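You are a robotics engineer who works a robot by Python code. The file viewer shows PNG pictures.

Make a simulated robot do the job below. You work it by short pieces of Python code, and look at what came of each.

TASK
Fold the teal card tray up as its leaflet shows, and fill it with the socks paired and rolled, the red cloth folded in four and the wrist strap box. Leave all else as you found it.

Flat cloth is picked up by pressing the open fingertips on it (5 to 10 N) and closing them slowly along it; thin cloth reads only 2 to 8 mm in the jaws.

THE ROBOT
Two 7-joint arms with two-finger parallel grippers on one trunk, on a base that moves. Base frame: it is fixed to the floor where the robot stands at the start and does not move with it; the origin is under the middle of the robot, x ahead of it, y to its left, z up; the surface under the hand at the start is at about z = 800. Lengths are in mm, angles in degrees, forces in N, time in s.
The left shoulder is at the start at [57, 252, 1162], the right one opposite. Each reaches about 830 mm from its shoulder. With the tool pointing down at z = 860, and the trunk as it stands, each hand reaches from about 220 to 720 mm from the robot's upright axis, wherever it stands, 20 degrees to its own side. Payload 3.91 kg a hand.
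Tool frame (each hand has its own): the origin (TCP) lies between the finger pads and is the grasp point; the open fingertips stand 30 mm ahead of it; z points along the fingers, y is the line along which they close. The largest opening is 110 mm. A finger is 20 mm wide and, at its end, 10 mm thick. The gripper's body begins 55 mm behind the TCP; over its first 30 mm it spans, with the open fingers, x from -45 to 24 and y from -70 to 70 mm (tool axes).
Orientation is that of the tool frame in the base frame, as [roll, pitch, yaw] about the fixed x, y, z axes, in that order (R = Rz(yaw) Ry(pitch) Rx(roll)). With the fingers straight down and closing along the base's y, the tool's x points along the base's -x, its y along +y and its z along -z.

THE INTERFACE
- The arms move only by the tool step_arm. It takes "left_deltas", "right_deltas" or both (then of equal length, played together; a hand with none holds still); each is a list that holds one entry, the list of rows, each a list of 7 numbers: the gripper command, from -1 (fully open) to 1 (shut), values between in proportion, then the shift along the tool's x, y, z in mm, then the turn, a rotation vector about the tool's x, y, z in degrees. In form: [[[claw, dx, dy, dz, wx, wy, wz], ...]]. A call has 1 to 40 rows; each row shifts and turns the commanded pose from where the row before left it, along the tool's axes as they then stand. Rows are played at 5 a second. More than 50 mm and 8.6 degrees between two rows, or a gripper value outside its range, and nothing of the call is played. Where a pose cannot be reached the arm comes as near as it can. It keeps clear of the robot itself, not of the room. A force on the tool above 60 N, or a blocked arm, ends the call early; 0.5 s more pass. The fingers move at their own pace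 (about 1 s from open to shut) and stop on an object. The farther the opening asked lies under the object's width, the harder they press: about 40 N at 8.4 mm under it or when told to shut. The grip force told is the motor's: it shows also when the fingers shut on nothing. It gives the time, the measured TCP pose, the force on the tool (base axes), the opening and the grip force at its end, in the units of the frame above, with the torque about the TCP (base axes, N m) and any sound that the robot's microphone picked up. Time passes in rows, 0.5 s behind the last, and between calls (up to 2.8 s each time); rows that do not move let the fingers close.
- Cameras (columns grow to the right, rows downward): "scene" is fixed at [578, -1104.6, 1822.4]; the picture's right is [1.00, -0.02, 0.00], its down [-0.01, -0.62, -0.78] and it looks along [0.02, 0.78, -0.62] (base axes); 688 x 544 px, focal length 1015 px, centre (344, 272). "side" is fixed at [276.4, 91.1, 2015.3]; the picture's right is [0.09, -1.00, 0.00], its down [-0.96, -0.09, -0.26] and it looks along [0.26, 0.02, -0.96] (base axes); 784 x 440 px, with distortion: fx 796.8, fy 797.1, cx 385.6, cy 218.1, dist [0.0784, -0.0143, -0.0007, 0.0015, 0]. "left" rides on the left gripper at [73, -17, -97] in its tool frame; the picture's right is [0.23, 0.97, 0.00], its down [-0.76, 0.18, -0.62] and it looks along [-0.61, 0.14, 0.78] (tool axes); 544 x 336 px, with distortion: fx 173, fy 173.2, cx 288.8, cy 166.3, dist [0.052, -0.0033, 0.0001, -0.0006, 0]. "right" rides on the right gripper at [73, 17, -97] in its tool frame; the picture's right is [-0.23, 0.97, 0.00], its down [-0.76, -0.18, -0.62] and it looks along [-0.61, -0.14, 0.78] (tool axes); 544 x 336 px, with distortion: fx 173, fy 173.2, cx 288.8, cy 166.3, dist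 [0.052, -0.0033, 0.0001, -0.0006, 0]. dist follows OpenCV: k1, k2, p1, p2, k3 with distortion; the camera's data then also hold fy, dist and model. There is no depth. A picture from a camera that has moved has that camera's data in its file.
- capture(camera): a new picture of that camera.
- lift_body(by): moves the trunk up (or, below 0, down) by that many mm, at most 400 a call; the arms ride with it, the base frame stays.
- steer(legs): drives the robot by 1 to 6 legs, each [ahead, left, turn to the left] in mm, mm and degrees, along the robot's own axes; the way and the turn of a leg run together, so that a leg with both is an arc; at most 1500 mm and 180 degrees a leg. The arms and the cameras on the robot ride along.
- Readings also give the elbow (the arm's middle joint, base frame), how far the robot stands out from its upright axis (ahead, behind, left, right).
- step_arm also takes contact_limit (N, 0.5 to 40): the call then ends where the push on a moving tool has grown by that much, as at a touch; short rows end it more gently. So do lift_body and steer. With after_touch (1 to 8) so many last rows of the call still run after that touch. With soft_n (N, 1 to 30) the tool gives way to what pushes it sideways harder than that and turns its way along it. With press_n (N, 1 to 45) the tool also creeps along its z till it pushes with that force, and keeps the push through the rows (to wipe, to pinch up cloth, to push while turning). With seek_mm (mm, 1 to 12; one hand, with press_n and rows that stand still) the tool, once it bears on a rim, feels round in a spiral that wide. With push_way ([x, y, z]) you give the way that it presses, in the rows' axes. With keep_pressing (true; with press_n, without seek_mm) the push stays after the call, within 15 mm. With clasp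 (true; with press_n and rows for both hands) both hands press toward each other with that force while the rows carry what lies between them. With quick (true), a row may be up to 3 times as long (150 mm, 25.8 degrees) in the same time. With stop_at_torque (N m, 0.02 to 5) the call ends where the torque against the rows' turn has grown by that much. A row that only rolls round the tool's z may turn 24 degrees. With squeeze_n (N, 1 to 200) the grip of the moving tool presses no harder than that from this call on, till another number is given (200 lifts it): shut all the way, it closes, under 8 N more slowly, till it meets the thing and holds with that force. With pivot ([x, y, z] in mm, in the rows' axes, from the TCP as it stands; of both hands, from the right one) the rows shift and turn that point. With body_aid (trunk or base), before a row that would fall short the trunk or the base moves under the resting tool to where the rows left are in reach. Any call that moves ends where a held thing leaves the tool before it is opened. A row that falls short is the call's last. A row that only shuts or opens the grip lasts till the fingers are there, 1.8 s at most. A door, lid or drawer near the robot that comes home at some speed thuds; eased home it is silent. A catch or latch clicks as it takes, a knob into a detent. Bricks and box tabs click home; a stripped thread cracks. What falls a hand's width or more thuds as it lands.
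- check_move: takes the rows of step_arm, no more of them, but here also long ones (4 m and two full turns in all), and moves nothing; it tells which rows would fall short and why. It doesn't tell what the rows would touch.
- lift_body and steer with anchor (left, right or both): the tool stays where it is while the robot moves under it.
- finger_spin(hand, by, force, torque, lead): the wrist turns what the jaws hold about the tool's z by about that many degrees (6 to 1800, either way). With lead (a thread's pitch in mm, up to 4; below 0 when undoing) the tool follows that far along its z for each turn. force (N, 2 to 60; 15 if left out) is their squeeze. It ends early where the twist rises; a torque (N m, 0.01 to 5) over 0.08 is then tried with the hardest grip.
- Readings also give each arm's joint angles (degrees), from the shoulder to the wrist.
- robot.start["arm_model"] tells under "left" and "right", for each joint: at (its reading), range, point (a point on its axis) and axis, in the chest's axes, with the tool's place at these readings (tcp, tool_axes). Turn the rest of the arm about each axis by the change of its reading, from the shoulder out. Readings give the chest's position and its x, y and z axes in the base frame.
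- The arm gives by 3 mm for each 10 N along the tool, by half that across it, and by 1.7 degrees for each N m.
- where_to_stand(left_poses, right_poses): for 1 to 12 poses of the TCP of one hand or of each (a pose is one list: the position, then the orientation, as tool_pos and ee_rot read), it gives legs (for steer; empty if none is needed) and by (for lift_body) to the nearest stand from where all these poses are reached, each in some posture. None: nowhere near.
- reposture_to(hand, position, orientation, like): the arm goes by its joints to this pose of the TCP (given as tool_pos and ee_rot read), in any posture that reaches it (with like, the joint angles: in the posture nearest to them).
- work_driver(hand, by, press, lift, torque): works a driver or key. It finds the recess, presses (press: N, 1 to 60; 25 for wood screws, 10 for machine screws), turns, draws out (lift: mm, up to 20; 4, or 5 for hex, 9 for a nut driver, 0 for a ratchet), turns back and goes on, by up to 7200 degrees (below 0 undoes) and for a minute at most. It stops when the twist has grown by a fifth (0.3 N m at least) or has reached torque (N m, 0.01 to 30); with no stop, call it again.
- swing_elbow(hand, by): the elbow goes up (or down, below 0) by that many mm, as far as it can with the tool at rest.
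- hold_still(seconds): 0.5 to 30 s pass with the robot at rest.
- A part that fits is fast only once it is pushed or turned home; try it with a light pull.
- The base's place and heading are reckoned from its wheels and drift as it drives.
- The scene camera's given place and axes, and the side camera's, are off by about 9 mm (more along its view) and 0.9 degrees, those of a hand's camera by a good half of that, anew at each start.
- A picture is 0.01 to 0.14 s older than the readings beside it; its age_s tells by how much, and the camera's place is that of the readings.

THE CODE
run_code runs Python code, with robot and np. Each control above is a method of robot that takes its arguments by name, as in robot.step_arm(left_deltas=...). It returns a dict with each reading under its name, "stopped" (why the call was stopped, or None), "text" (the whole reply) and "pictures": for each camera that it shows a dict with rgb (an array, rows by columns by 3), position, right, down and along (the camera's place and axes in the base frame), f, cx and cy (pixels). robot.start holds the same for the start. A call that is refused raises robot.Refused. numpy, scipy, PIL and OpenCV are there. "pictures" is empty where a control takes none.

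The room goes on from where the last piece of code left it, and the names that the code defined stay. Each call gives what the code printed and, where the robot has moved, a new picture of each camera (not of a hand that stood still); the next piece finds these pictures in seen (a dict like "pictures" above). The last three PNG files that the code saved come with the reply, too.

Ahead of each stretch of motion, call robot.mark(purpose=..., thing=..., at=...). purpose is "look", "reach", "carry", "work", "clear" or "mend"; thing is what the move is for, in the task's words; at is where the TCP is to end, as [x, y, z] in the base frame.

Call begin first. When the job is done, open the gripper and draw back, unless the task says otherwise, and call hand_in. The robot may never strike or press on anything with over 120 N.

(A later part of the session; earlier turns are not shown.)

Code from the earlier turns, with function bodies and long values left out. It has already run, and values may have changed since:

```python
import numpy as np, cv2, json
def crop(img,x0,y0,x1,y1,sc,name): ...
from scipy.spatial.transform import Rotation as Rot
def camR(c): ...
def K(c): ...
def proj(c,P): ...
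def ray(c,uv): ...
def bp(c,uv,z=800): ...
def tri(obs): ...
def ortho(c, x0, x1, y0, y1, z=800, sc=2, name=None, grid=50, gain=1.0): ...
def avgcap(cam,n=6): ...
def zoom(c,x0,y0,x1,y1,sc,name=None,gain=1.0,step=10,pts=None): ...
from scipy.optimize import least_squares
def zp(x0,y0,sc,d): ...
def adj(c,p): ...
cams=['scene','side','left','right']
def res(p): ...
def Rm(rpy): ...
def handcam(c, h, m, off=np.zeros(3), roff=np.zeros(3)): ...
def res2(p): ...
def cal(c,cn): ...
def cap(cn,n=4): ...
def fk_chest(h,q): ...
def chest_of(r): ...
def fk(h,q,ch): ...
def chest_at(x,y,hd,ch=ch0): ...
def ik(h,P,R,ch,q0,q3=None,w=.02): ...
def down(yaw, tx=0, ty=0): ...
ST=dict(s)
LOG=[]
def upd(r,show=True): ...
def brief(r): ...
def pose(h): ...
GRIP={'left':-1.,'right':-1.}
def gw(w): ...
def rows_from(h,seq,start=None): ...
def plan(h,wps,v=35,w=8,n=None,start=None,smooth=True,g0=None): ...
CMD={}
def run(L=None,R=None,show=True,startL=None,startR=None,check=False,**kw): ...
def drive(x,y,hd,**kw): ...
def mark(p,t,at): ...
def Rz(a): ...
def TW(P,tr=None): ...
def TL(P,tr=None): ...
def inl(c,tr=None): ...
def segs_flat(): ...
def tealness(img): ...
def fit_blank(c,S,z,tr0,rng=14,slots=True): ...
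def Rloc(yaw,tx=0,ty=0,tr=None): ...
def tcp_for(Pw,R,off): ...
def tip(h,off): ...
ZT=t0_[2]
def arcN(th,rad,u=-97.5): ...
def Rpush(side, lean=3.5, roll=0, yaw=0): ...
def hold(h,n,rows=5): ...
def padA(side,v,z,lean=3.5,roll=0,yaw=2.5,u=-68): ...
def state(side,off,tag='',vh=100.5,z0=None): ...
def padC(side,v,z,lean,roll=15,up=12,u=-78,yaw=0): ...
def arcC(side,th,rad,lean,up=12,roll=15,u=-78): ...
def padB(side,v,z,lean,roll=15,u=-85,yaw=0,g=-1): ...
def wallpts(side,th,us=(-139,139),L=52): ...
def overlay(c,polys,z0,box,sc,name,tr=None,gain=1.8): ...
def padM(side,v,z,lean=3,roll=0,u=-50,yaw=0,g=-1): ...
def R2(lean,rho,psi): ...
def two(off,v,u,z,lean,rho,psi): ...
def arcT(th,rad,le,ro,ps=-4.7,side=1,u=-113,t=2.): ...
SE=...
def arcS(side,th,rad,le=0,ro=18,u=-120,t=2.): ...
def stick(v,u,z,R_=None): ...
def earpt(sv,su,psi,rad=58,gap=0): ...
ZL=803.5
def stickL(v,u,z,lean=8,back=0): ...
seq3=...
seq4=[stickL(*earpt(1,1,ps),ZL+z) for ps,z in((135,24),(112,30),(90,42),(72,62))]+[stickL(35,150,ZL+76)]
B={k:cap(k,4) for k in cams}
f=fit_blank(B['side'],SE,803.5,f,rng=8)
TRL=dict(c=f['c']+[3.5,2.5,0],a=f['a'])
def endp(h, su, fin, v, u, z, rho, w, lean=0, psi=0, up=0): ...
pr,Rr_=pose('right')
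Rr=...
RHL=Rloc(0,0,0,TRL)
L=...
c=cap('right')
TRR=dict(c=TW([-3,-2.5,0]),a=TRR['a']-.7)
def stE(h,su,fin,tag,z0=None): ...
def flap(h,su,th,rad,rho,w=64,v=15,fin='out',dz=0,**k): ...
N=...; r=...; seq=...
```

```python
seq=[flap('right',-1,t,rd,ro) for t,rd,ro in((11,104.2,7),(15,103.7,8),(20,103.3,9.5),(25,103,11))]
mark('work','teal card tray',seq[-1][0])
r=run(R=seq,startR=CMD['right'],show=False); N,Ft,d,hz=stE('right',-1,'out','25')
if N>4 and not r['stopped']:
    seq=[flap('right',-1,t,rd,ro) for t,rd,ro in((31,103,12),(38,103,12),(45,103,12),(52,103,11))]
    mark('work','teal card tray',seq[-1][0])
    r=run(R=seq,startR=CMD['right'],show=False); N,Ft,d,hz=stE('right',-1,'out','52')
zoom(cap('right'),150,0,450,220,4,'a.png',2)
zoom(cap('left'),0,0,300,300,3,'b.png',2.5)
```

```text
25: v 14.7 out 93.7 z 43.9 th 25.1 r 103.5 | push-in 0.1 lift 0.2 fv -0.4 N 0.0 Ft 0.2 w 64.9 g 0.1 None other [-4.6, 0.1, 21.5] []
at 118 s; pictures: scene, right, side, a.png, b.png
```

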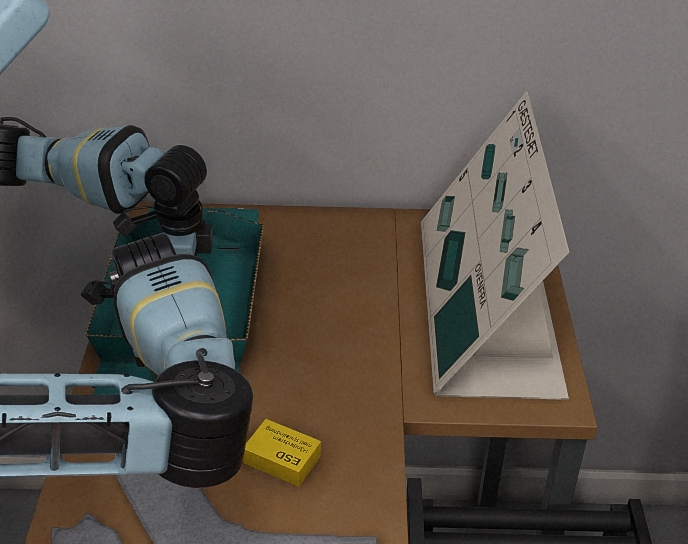

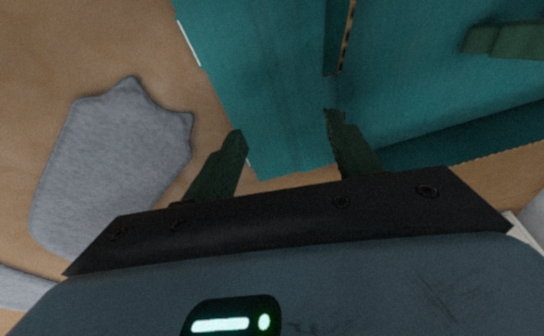

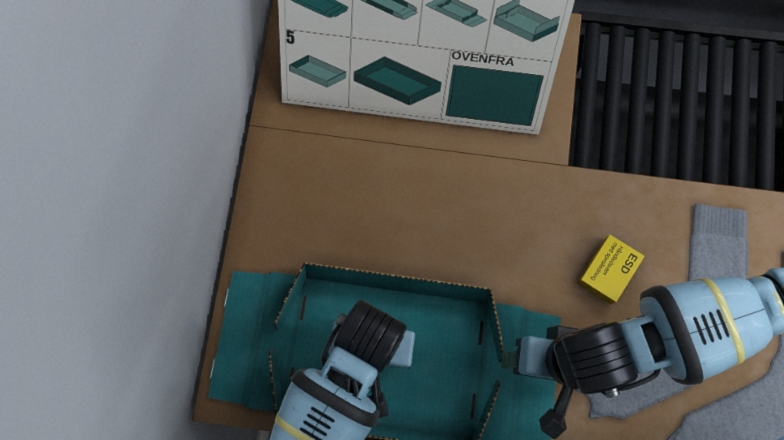

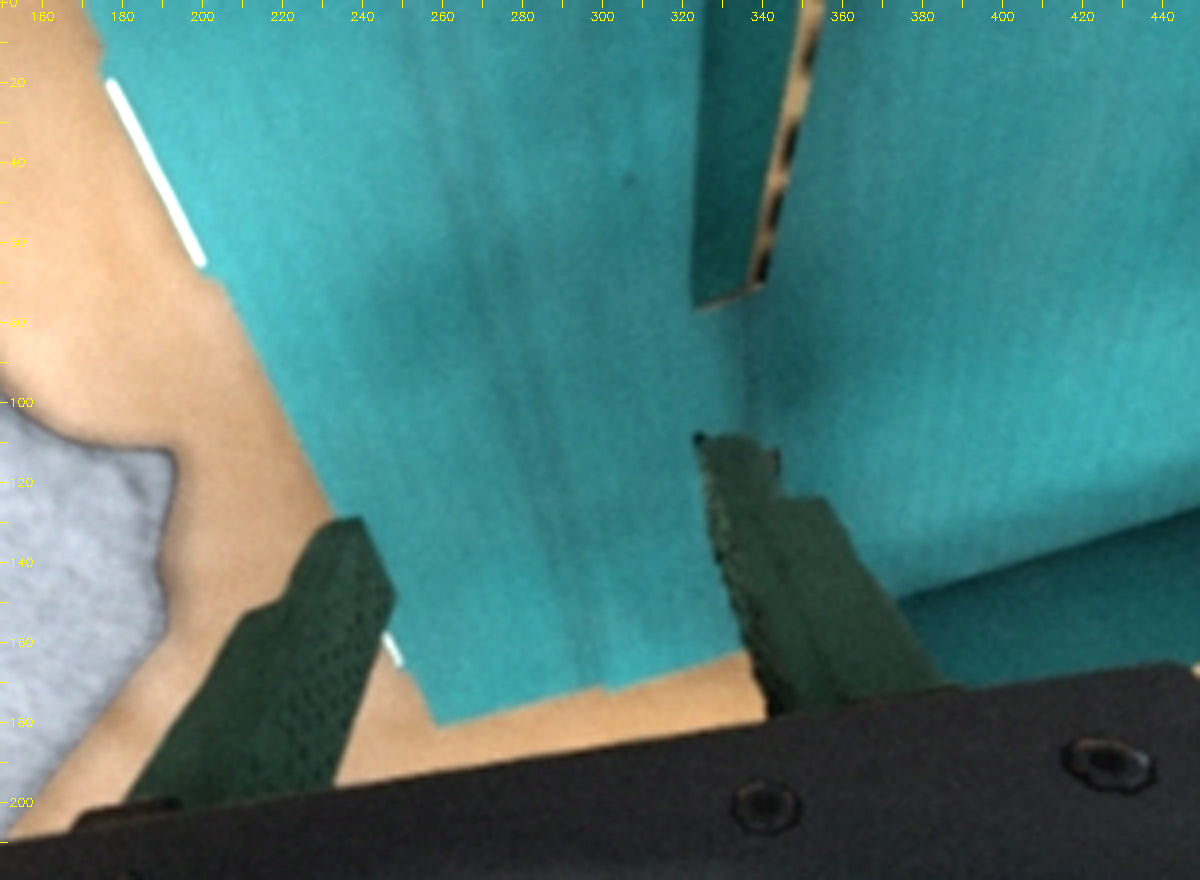

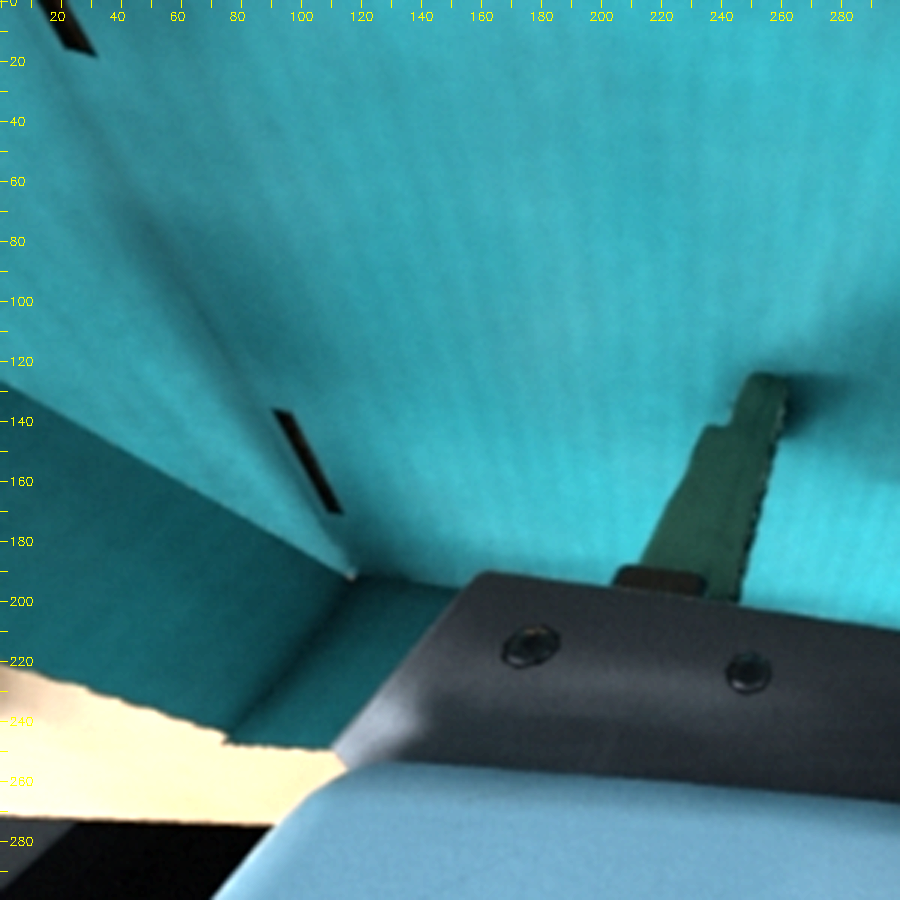

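```python
W2=52
def twoE(h,su,which,v,out,z,lean,rho,psi,up=0):
    tr=TRR if h=='right' else TRL; z0=ZT if h=='right' else ZL
    R_=Rz(tr['a'])@Rot.from_rotvec(np.radians([-su*lean,0,0])).as_matrix()@Rz(-su*psi)@Rot.from_rotvec(np.radians([0,-rho,0])).as_matrix()@down(su*90)
    return (tcp_for(TW([v,su*(142.5+out),z0+z],tr),R_,offE(su,which,up)),R_,gw(W2))
def offE(su,which,up=0): return np.array([10,(-su if which==1 else su)*(W2/2+3),30.-up])
def st2(h,su,which,tag,up=0):
    tr=TRR if h=='right' else TRL; z0=ZT if h=='right' else ZL; p_,R_=pose(h)
    ts=[TL(p_+R_@offE(su,k,up if k==which else 0),tr) for k in(1,2)]; t=ts[which-1]
    Fw=np.array(ST[h+'_wrist_force'])@Rz(tr['a']); d=su*t[1]-142.5; hz=t[2]-z0
    th=np.arctan2(hz,d); fh=su*Fw[1]; fz=-Fw[2]
    N=fh*np.cos(th)-fz*np.sin(th); Ft=fh*np.sin(th)+fz*np.cos(th)
    print(f'{tag}:',[np.round([x[0],su*x[1]-142.5,x[2]-z0],1).tolist() for x in ts],f'th {np.degrees(th):.1f} r {np.hypot(d,hz):.1f} | push-in {fh:.1f} lift {fz:.1f} fv {Fw[0]:.1f} N {N:.1f} Ft {Ft:.1f}',ST['stopped'],ST[('left' if h=='right' else 'right')+'_wrist_force'])
    return N,Ft,d,hz
pr,Rr_=pose('right')
seq=plan('right',[(pr+[15,-22,6],Rz(-35)@Rloc(0,8,0),gw(W2)),twoE('right',-1,1,83,120,22,-1,-1,3.5),twoE('right',-1,1,83,116,3,-1,-1,3.5)],v=25)
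print(run(R=seq,check=True))
mark('mend','teal card tray',seq[-1][0])
r=run(R=seq); CMD['right']=pose('right'); st2('right',-1,1,'hover')
c=cap('right'); ortho(inl(c),-60,140,-330,-150,ZT+3,5,'a.png',grid=10,gain=1.5)
```

```text
every row is in reach
t 121.2 stopped: None
  l [393.1, 126.9, 836.0] [179.7, 0.0, 177.3] F [-4.2, 0.0, 21.3] T [0.21, 0.2, 0.02] w 59.8 0.2 el [104.8, 231.0, 996.0]
  r [428.8, -170.7, 831.9] [-178.8, 1.1, 90.5] F [-0.2, 0.1, 0.1] T [-0.01, -0.05, 0.02] w 52.0 0.1 el [466.0, -470.1, 1064.0]
  extra {'left_still pressing with': 22, "right joints allow a turn about the tool's z of": [180.0, -180.0], 'stops so far': '2, the hardest at 90 N'}
hover: [[83.5, 115.6, 2.6], [25.6, 119.3, 3.8]] th 1.3 r 115.6 | push-in -0.1 lift -0.1 fv -0.2 N -0.1 Ft -0.1 None [-4.2, 0.0, 21.3]
at 121 s; pictures: scene, right, side, a.png
```

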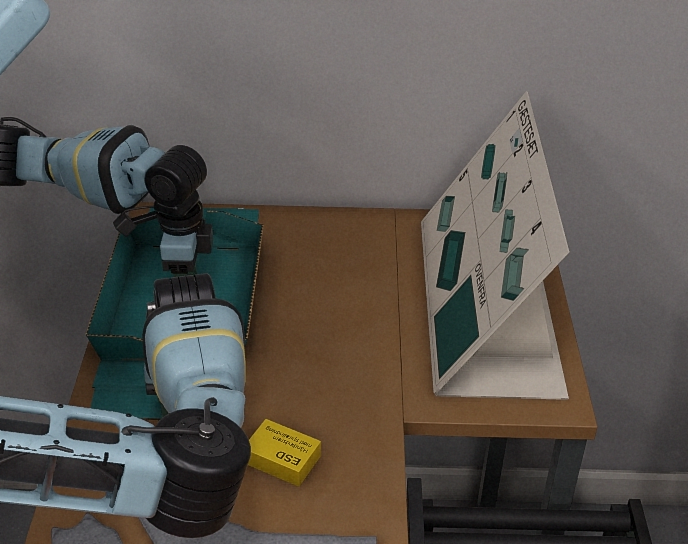

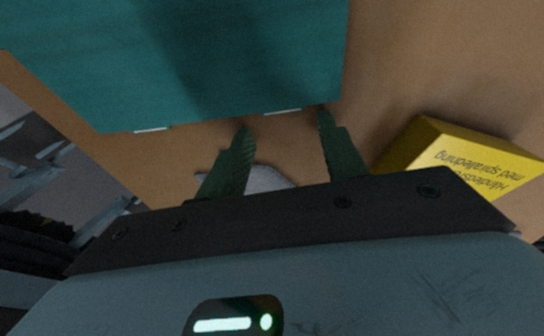

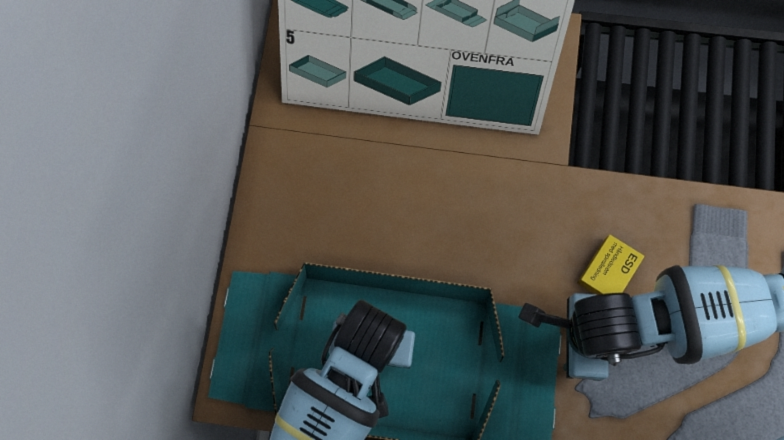

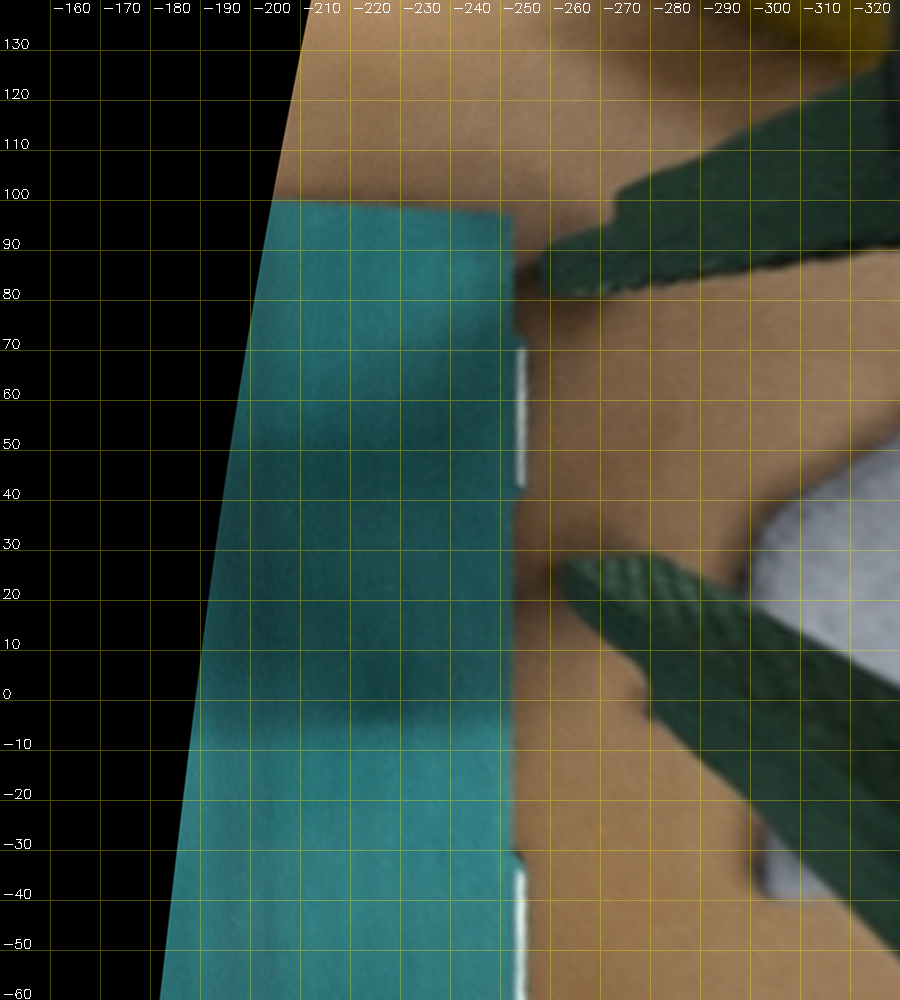

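```python
def ratchet(h,su,e0,v1=84):
    kw=lambda seq:({'R':seq,'startR':CMD[h]} if h=='right' else {'L':seq,'startL':CMD[h]})
    seq=[twoE(h,su,1,v1,o,z,-1,-1.5,3.5) for o,z in((e0+4,-1.5),(e0+2,-3.5),(e0-1,-3.5),(e0-4,-3.5))]
    mark('work','teal card tray',seq[-1][0])
    r=run(**kw(seq),show=False); N,Ft,d,hz=st2(h,su,1,'push')
    if not(4<N<10.5) or r['stopped']: return False
    seq=[twoE(h,su,1,v1,e0-4.2,z,-1,ro,3.5) for z,ro in((0,1),(3,3.5),(6,6.3),(8.3,8.3))]
    r=run(**kw(seq),show=False); N,Ft,d,hz=st2(h,su,1,'lift')
    if N<3.5 or r['stopped']: return False
    seq=[twoE(h,su,1,v1,e0-4.2,8.5,-.5,8.4,ps) for ps in(1.7,0)]
    tr=TRR if h=='right' else TRL; q=TL(seq[-1][0]+seq[-1][1]@offE(su,2),tr); z2=q[2]-(ZT if h=='right' else ZL); o2=su*q[1]-142.5
    seq+=[twoE(h,su,2,q[0],o2,z2+dz,le,8.4,ps) for ps,dz,le in((-2,.4,0),(-4.5,1.5,1))]
    r=run(**kw(seq),show=False); N,Ft,d,hz=st2(h,su,2,'handover',7)
    return q[0] if N>3.5 and not r['stopped'] else False
V2=ratchet('right',-1,110.2)
def arcE(h,su,th,rad,le,v,up=7,ro=8.4):
    a=np.radians(th); return twoE(h,su,2,v,1+rad*np.cos(a),rad*np.sin(a),le,ro,-4.5,up)
if V2:
    seq=[arcE('right',-1,t,rd,le,V2) for t,rd,le in((8,105,5),(13,104.7,9),(19,104.2,13),(25,103.7,16),(32,103,18))]
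    mark('work','teal card tray',seq[-1][0])
    r=run(R=seq,startR=CMD['right'],show=False); st2('right',-1,2,'32',7)
zoom(cap('right'),100,0,450,220,4,'a.png',2)
```

```text
push: [[84.0, 110.5, -0.5], [26.1, 113.7, 0.7]] th -0.3 r 110.5 | push-in 10.1 lift -7.3 fv -1.2 N 10.0 Ft -7.3 None [-4.2, 1.8, 23.1]
lift: [[84.5, 109.6, 8.6], [27.1, 113.0, 0.4]] th 4.5 r 110.0 | push-in 7.3 lift -1.5 fv 2.0 N 7.4 Ft -0.9 None [-4.3, 1.0, 23.4]
handover: [[83.8, 113.9, 9.1], [25.6, 109.7, 7.6]] th 3.9 r 110.0 | push-in 7.3 lift -0.7 fv 0.6 N 7.3 Ft -0.2 None [-4.0, 1.5, 22.7]
32: [[84.2, 95.7, 54.1], [26.0, 91.3, 54.0]] th 30.6 r 106.1 | push-in 6.7 lift -1.3 fv 0.1 N 6.4 Ft 2.3 None [-1.6, 3.6, 22.5]
at 126 s; pictures: scene, right, side, a.png
```

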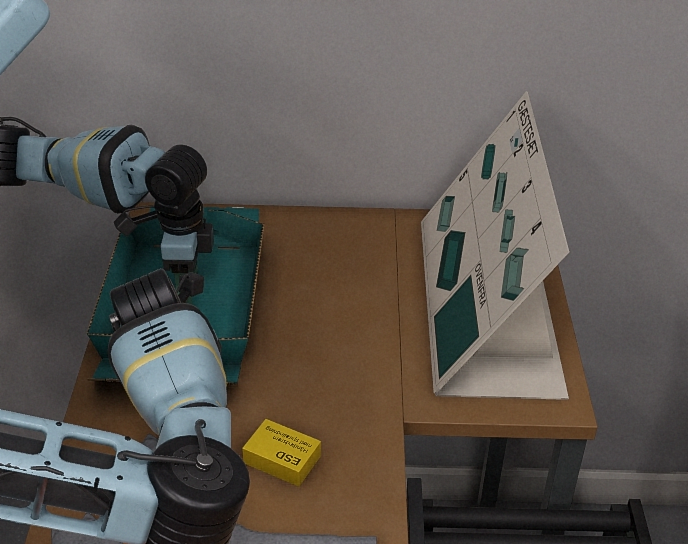

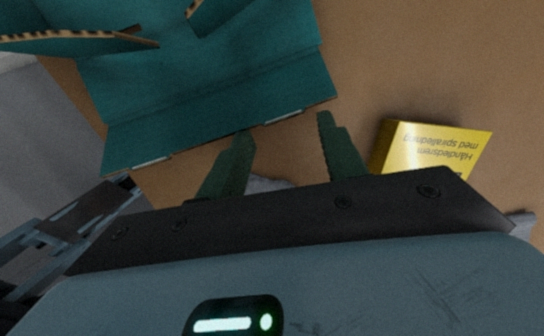

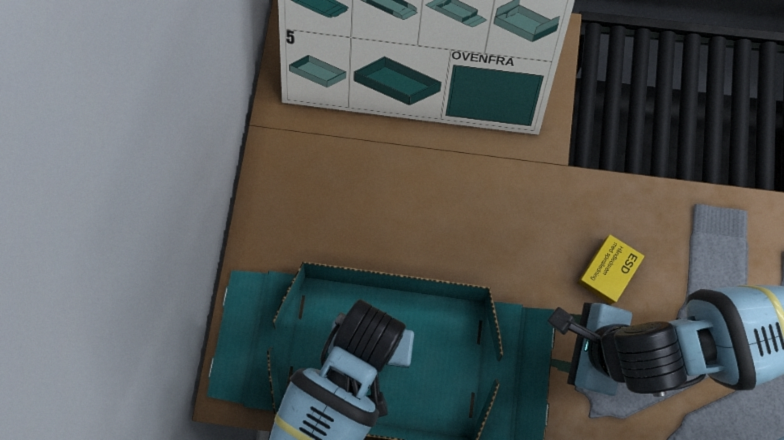

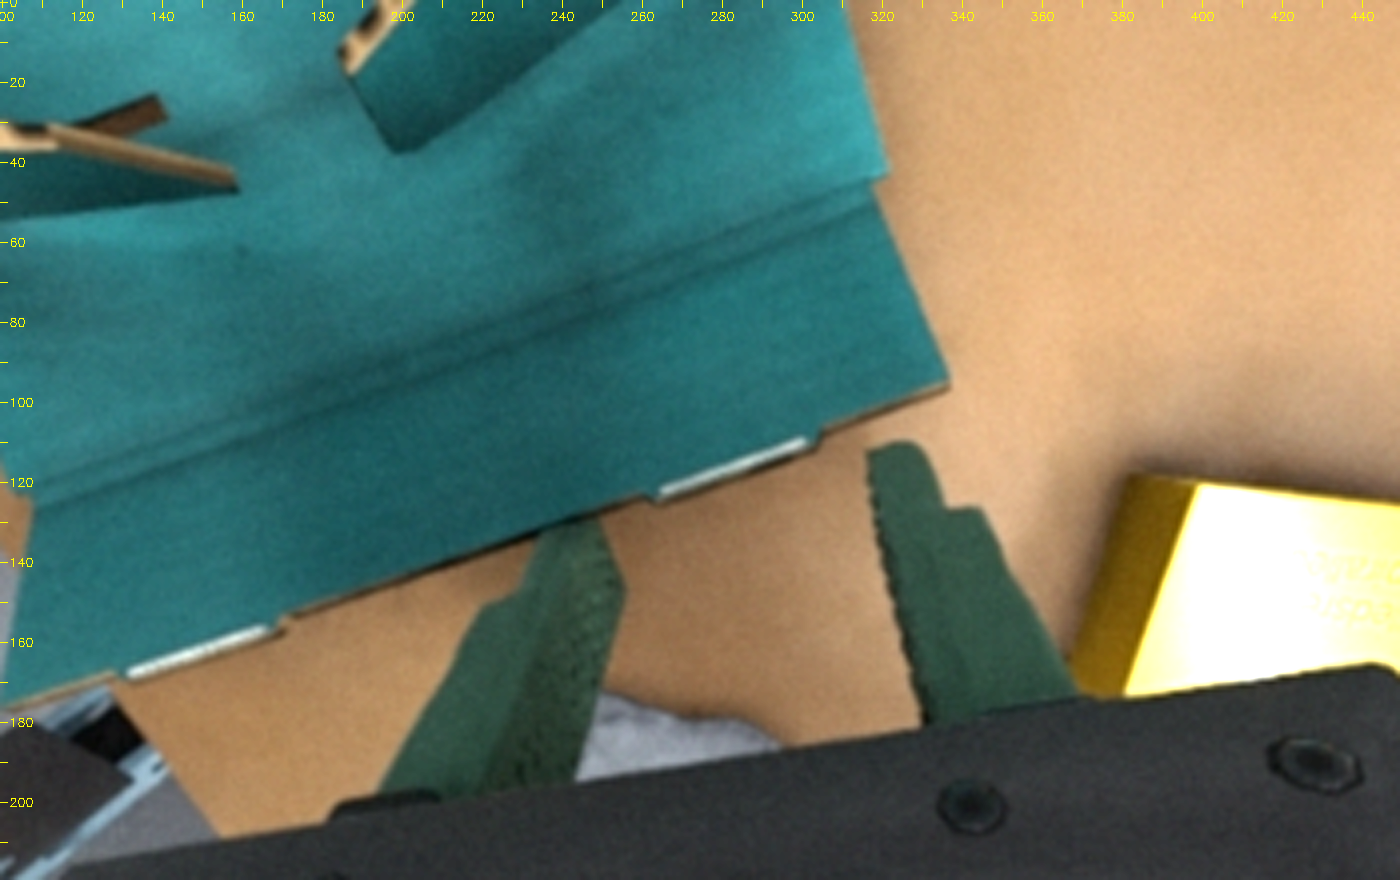

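```python
def flap_poly(su,beta,g1,g2,sv=1):
    a=np.radians([beta,beta+g1,beta+g1+g2]); p=np.array([142.5,0.]); out=[(sv*101,*p)]
    for L_,an,hw0,hw1 in zip((52.5,7,49.5),a,(101,97,97),(101,97,94.5)):
        out.append((sv*hw0,*p)); p=p+L_*np.array([np.cos(an),np.sin(an)]); out.append((sv*hw1,*p))
    return np.array([[v,su*u,z] for v,u,z in out])
def fit_flap(su,obsl,x0=(30,15,15)):
    # obsl: (cam,tr,z0,sv,index,(px,py)); index 2: top of outer wall, 6: free corner
    def f_(x): return np.r_[np.concatenate([proj(c,TW(flap_poly(su,*x,sv)[i]+[0,0,z0],tr))[0]-uv for c,tr,z0,sv,i,uv in obsl]),(x[1]-x[2])*.05]
    so=least_squares(f_,x0); print('beta,g1,g2',so.x,'res',so.fun.round(1)); return so.x
c=cap('right'); pt=zp(100,0,4,dict(a=(888,175),b=(950,383),c=(15,490)))
fit_flap(-1,[(c,TRR,ZT+3,1,2,pt['a']),(c,TRR,ZT+3,1,6,pt['b']),(c,TRR,ZT+3,-1,2,pt['c'])])
seq=[arcE('right',-1,t,rd,le,V2) for t,rd,le in((39,102,18),(46,101,18),(53,100.5,17),(60,100,15),(67,100,12),(74,100,9))]
print(run(R=seq,startR=CMD['right'],check=True))
mark('work','teal card tray',seq[-1][0])
r=run(R=seq,startR=CMD['right'],show=False); st2('right',-1,2,'74',0)
B={k:cap(k,4) for k in cams}
zoom(B['right'],50,0,500,220,3,'a.png',2)
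zoom(B['side'],420,260,600,440,5,'b.png',2)
zoom(B['left'],0,60,250,336,3.5,'c.png',2.5)
```

```text
beta,g1,g2 [12.82 25.85 12.15] res [-6.3  4.5 -5.6  0.  -4.7  5.3  0.7]
every row is in reach
74: [[84.3, 33.5, 97.2], [27.1, 28.0, 89.7]] th 72.6 r 93.9 | push-in 1.7 lift -0.3 fv -0.4 N 0.8 Ft 1.6 None [-2.0, 3.0, 22.8]
at 127 s; pictures: scene, right, side, a.png, b.png, c.png
```

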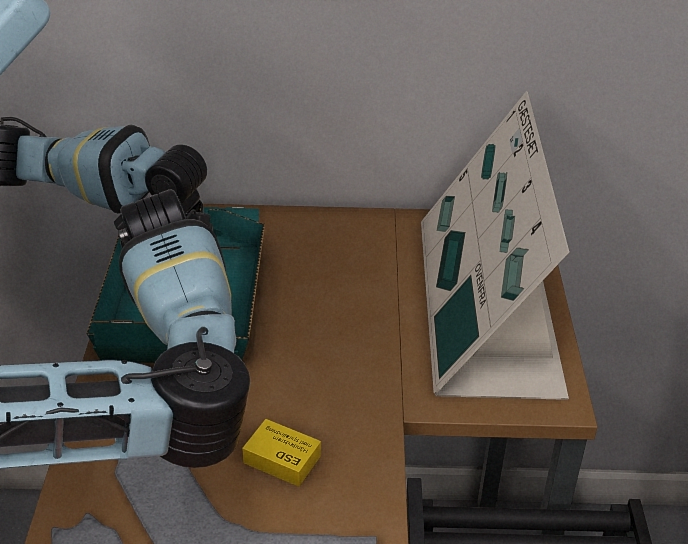

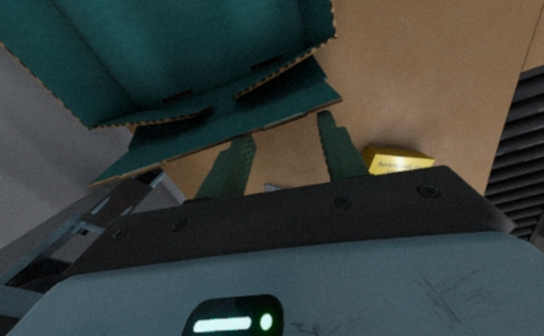

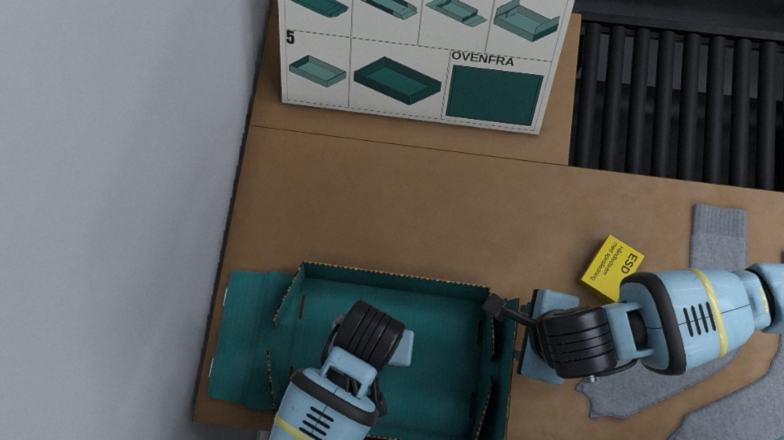

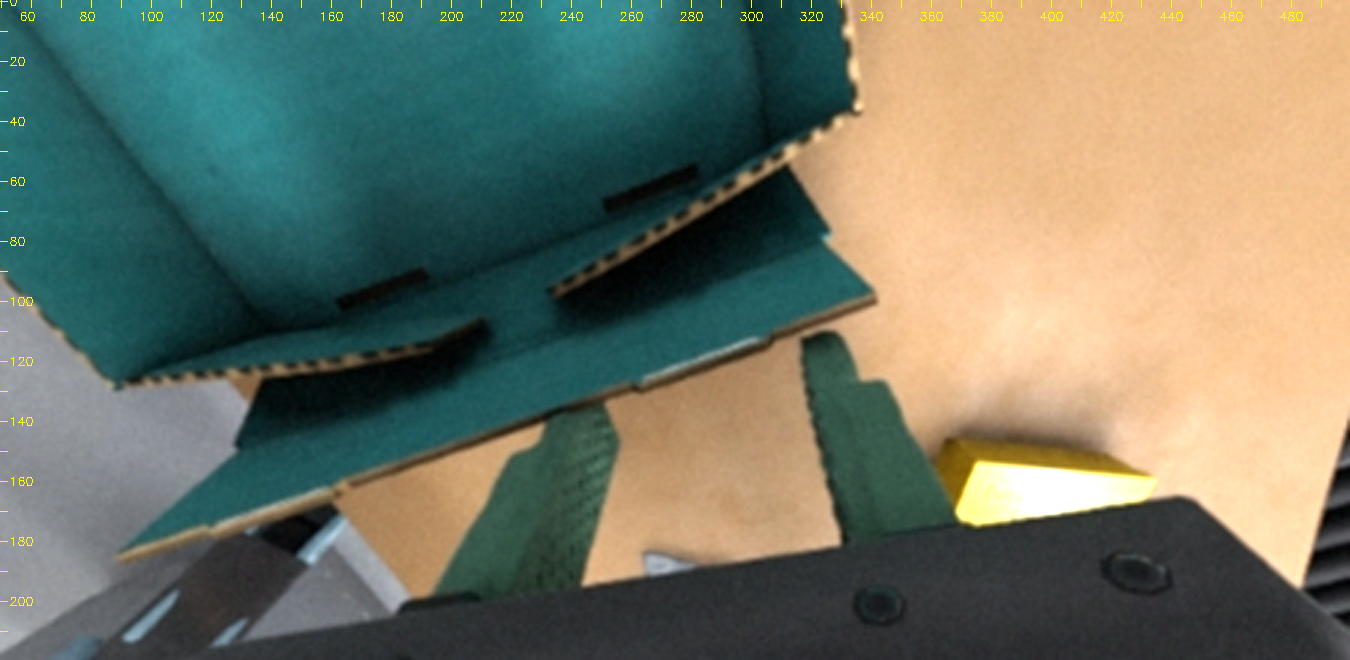

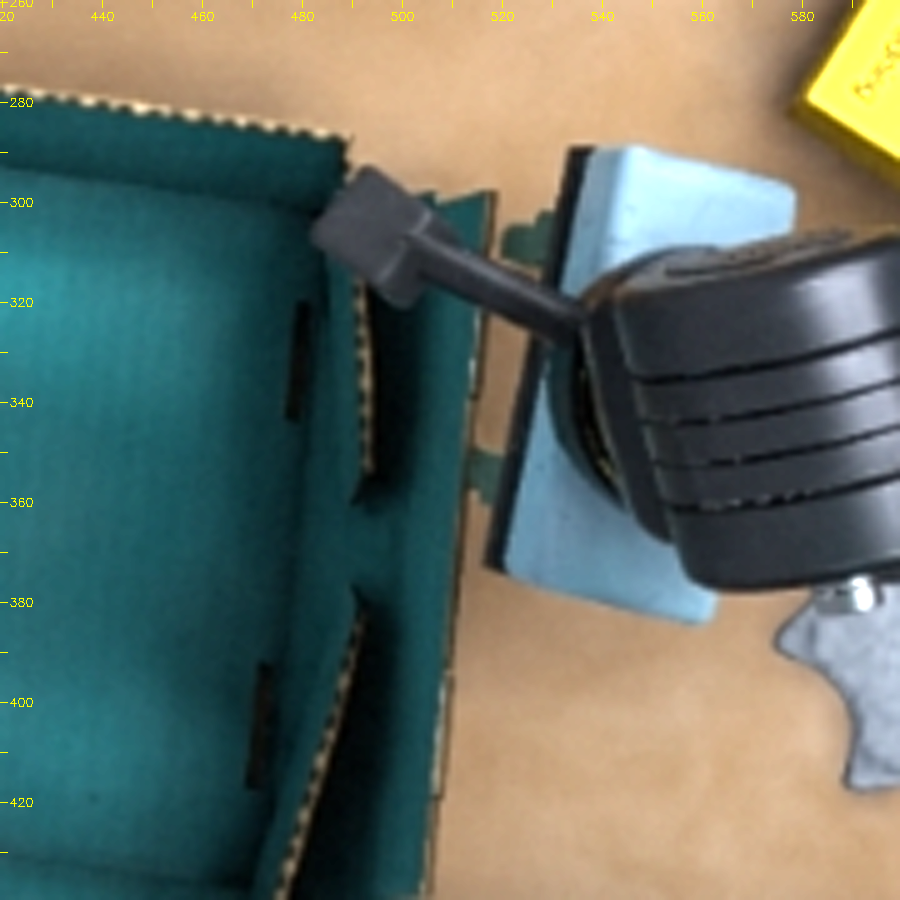

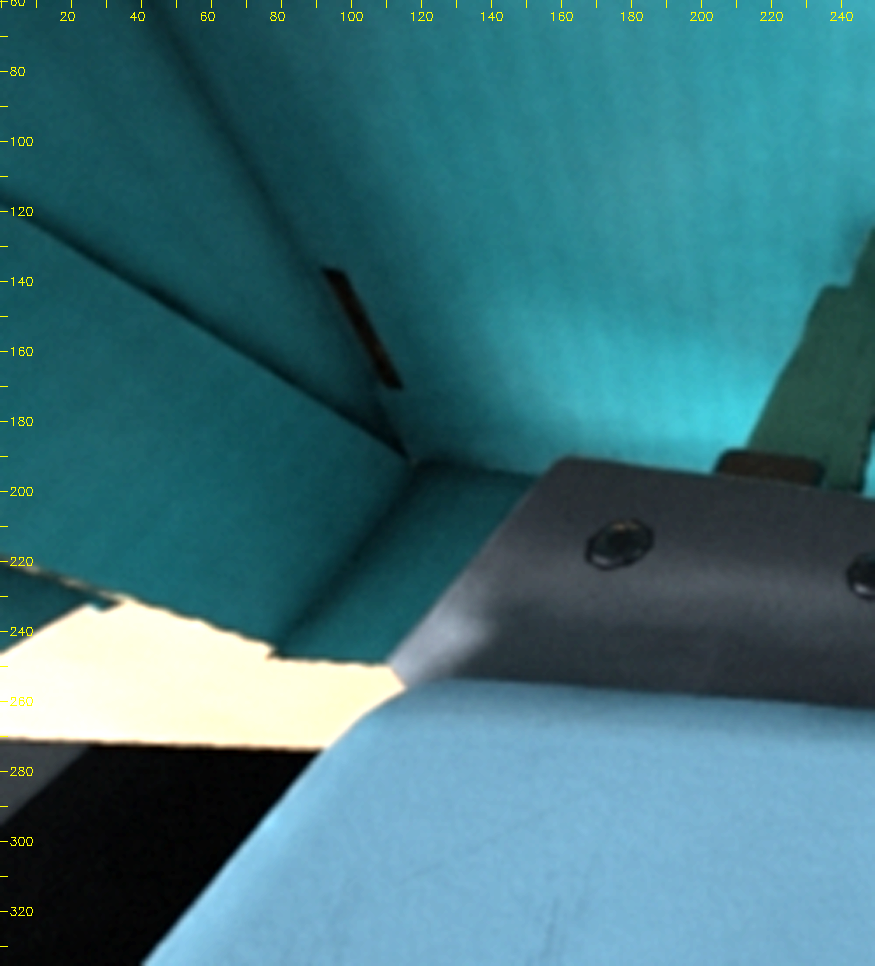

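```python
def fit_pts(c,tr,z0,pairs):
    def f_(x):
        t=dict(c=TW([x[0],x[1],0],tr),a=tr['a']+x[2])
        return np.r_[np.concatenate([proj(c,TW([*P,z0+x[3]],t))[0]-uv for P,uv in pairs]),x[3]*.3]
    so=least_squares(f_,np.zeros(4)); print('shift',so.x,'res',so.fun.round(1))
    return dict(c=TW([so.x[0],so.x[1],0],tr),a=tr['a']+so.x[2])
pt=zp(50,0,3,dict(a=(340,303),b=(428,274),c=(604,205),d=(697,171),of=(830,235),ff=(877,295),on=(235,447),fn=(115,556),wf=(858,108),wn=(113,386)))
c=B['right']
T_=fit_pts(c,TRR,ZT+3,[((-71.3,-135.4),pt['a']),((-35.2,-135.4),pt['b']),((35.2,-135.4),pt['c']),((71.3,-135.4),pt['d'])])
x=fit_flap(-1,[(c,T_,ZT+2,1,2,pt['of']),(c,T_,ZT+2,1,6,pt['ff']),(c,T_,ZT+2,-1,2,pt['on']),(c,T_,ZT+2,-1,6,pt['fn'])],(60,10,10))
for k,sv in(('wf',1),('wn',-1)):
    so=least_squares(lambda t:proj(c,TW(np.array(wallpts(sv,t[0],(-139,))[0])+[0,0,ZT+2],T_))[0]-pt[k],[80]); print(k,so.x,so.fun)
```

```text
shift [ 5.3   1.27 -0.08 -1.67] res [-0.3  0.4  0.  -0.5  0.1  0.5  0.2 -0.3 -0.5]
beta,g1,g2 [64.79  1.75 17.96] res [ 0.2  0.1  0.4 -0.2  0.3  0.5 -0.7  1.4 -0.8]
wf [75.35] [0.72 1.76]
wn [73.97] [0.49 1.41]
at 127 s; pictures: none, as the robot has not moved
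```

```python
seq=[twoE('right',-1,2,V2,o,z,le,8.4,-4.5) for o,z,le in((16,93,6),(5,95,3),(-6,96,1),(-17,95,0))]
print(run(R=seq,startR=CMD['right'],check=True))
mark('work','teal card tray',seq[-1][0])
r=run(R=seq,startR=CMD['right'],show=False); st2('right',-1,2,'up',0)
B={k:cap(k,4) for k in cams}
zoom(B['right'],50,0,500,220,3,'a.png',2)
zoom(B['side'],420,260,600,440,5,'b.png',2)
zoom(B['left'],0,60,250,336,3.5,'c.png',2.5)
```

```text
every row is in reach
up: [[83.2, -11.6, 103.5], [25.9, -15.9, 95.1]] th 99.5 r 96.4 | push-in 2.1 lift -0.4 fv 0.1 N 0.0 Ft 2.1 None [-2.2, 2.9, 22.8]
at 129 s; pictures: scene, right, side, a.png, b.png, c.png
```

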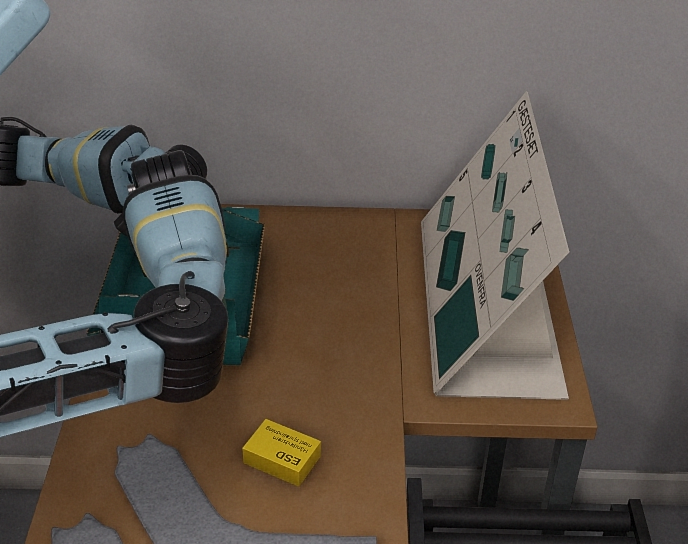

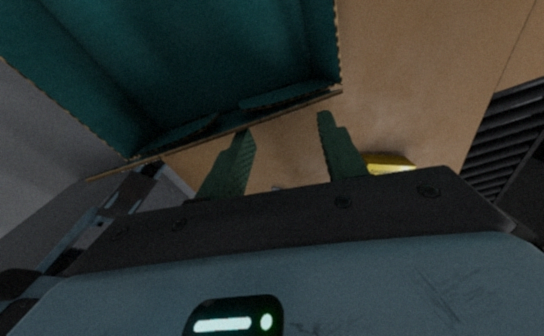

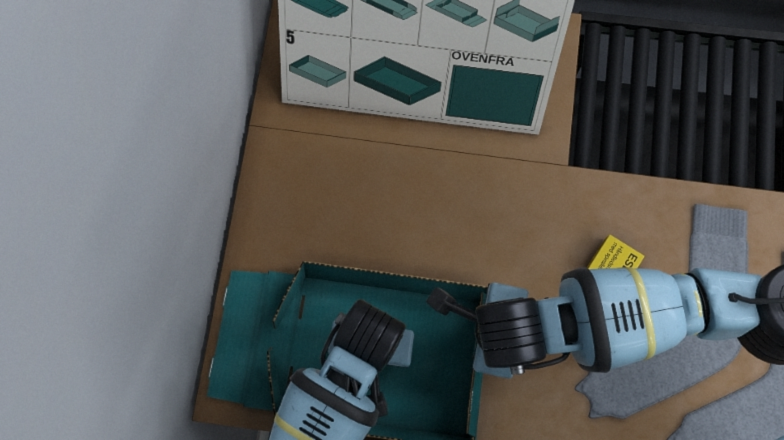

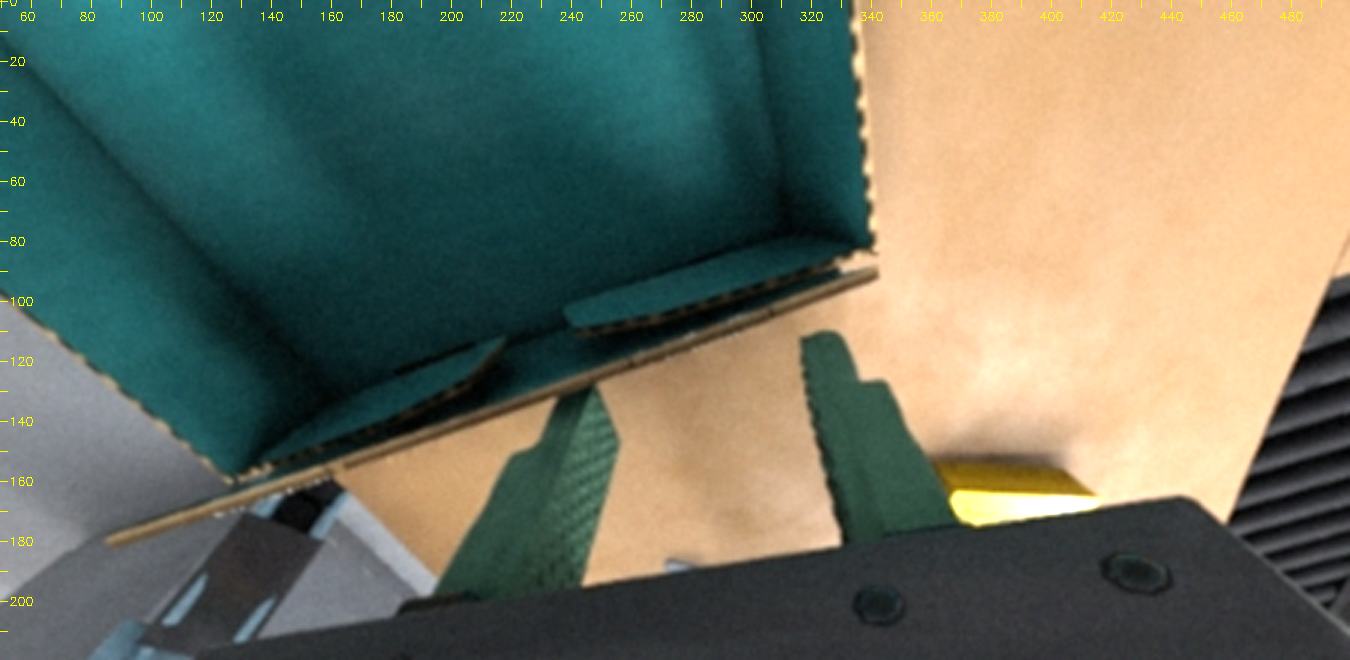

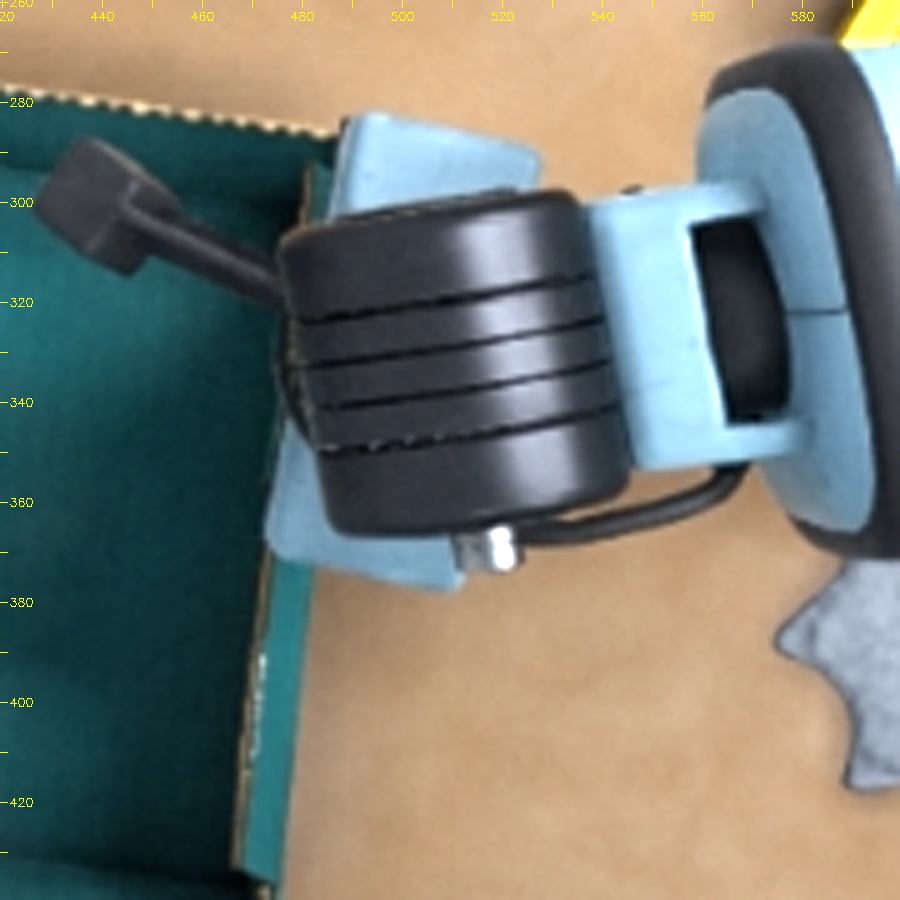

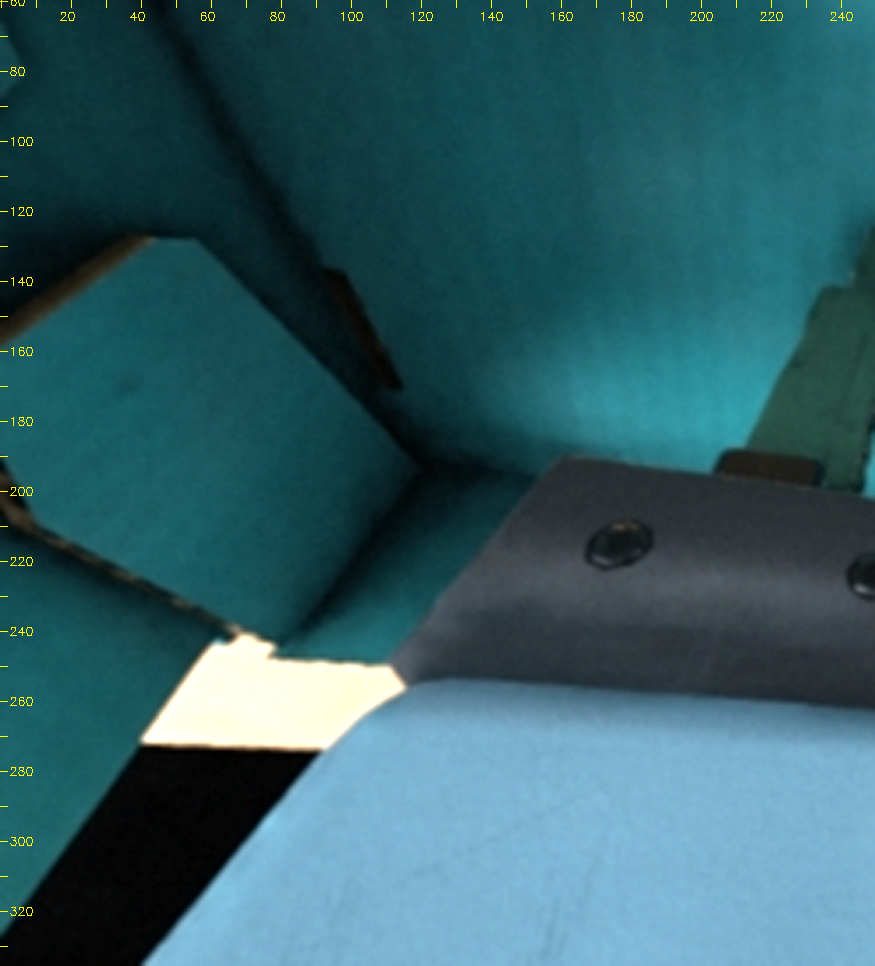

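```python
seq=[twoE('right',-1,2,V2,o,z,le,8.4,-4.5) for o,z,le in((0,96,1),(20,93,4),(42,87,6),(62,80,6),(82,80,6))]
R0_=Rloc(0)
seq+=plan('right',[(TW([30,-240,ZT+135]),Rloc(-60),None),(TW([5,-225,ZT+150]),R0_,gw(60))],start=seq[-1][:2],v=25)
print(run(R=seq,startR=CMD['right'],check=True))
mark('clear','teal card tray',seq[-1][0])
r=run(R=seq,startR=CMD['right'],show=False)
pl,Rl=pose('left'); d=Rz(-2.5)@np.array([8,-100,0])
seq=[(pl,Rl,GRIP['left'])]*2+plan('left',[(pl+d,Rl,None)],v=16)
print(run(seq,check=True))
mark('carry','teal card tray',pl+d)
r=run(seq,press_n=14)
B={k:cap(k,4) for k in cams}
SEL=[x for x in SE if x[0][1]>0]
f=fit_blank(B['side'],SEL,803.5,dict(c=f['c']+d,a=f['a']),rng=10)
ortho(inl(B['side'],f),-180,180,-280,380,803.5,2,'a.png',grid=20,gain=1.5)
```

```text
every row is in reach
every row is in reach
t 135.0 stopped: None
  l [397.7, 28.7, 835.8] [179.5, 0.0, 177.3] F [0.1, 5.5, 13.9] T [0.21, 0.04, -0.01] w 60.0 0.4 el [140.1, 189.0, 974.0]
  r [380.2, -122.8, 948.4] [179.8, 0.2, 176.8] F [-0.5, -0.5, 0.2] T [0.06, -0.07, 0.0] w 61.0 0.1 el [474.1, -417.1, 1135.1]
  extra {"left joints allow a turn about the tool's z of": [210.0, -150.0], 'stops so far': '2, the hardest at 90 N'}
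n 32 nu 26 rms 0.31 [390.02   7.47   0.  ] -2.37
at 135 s; pictures: scene, right, left, side, a.png
```

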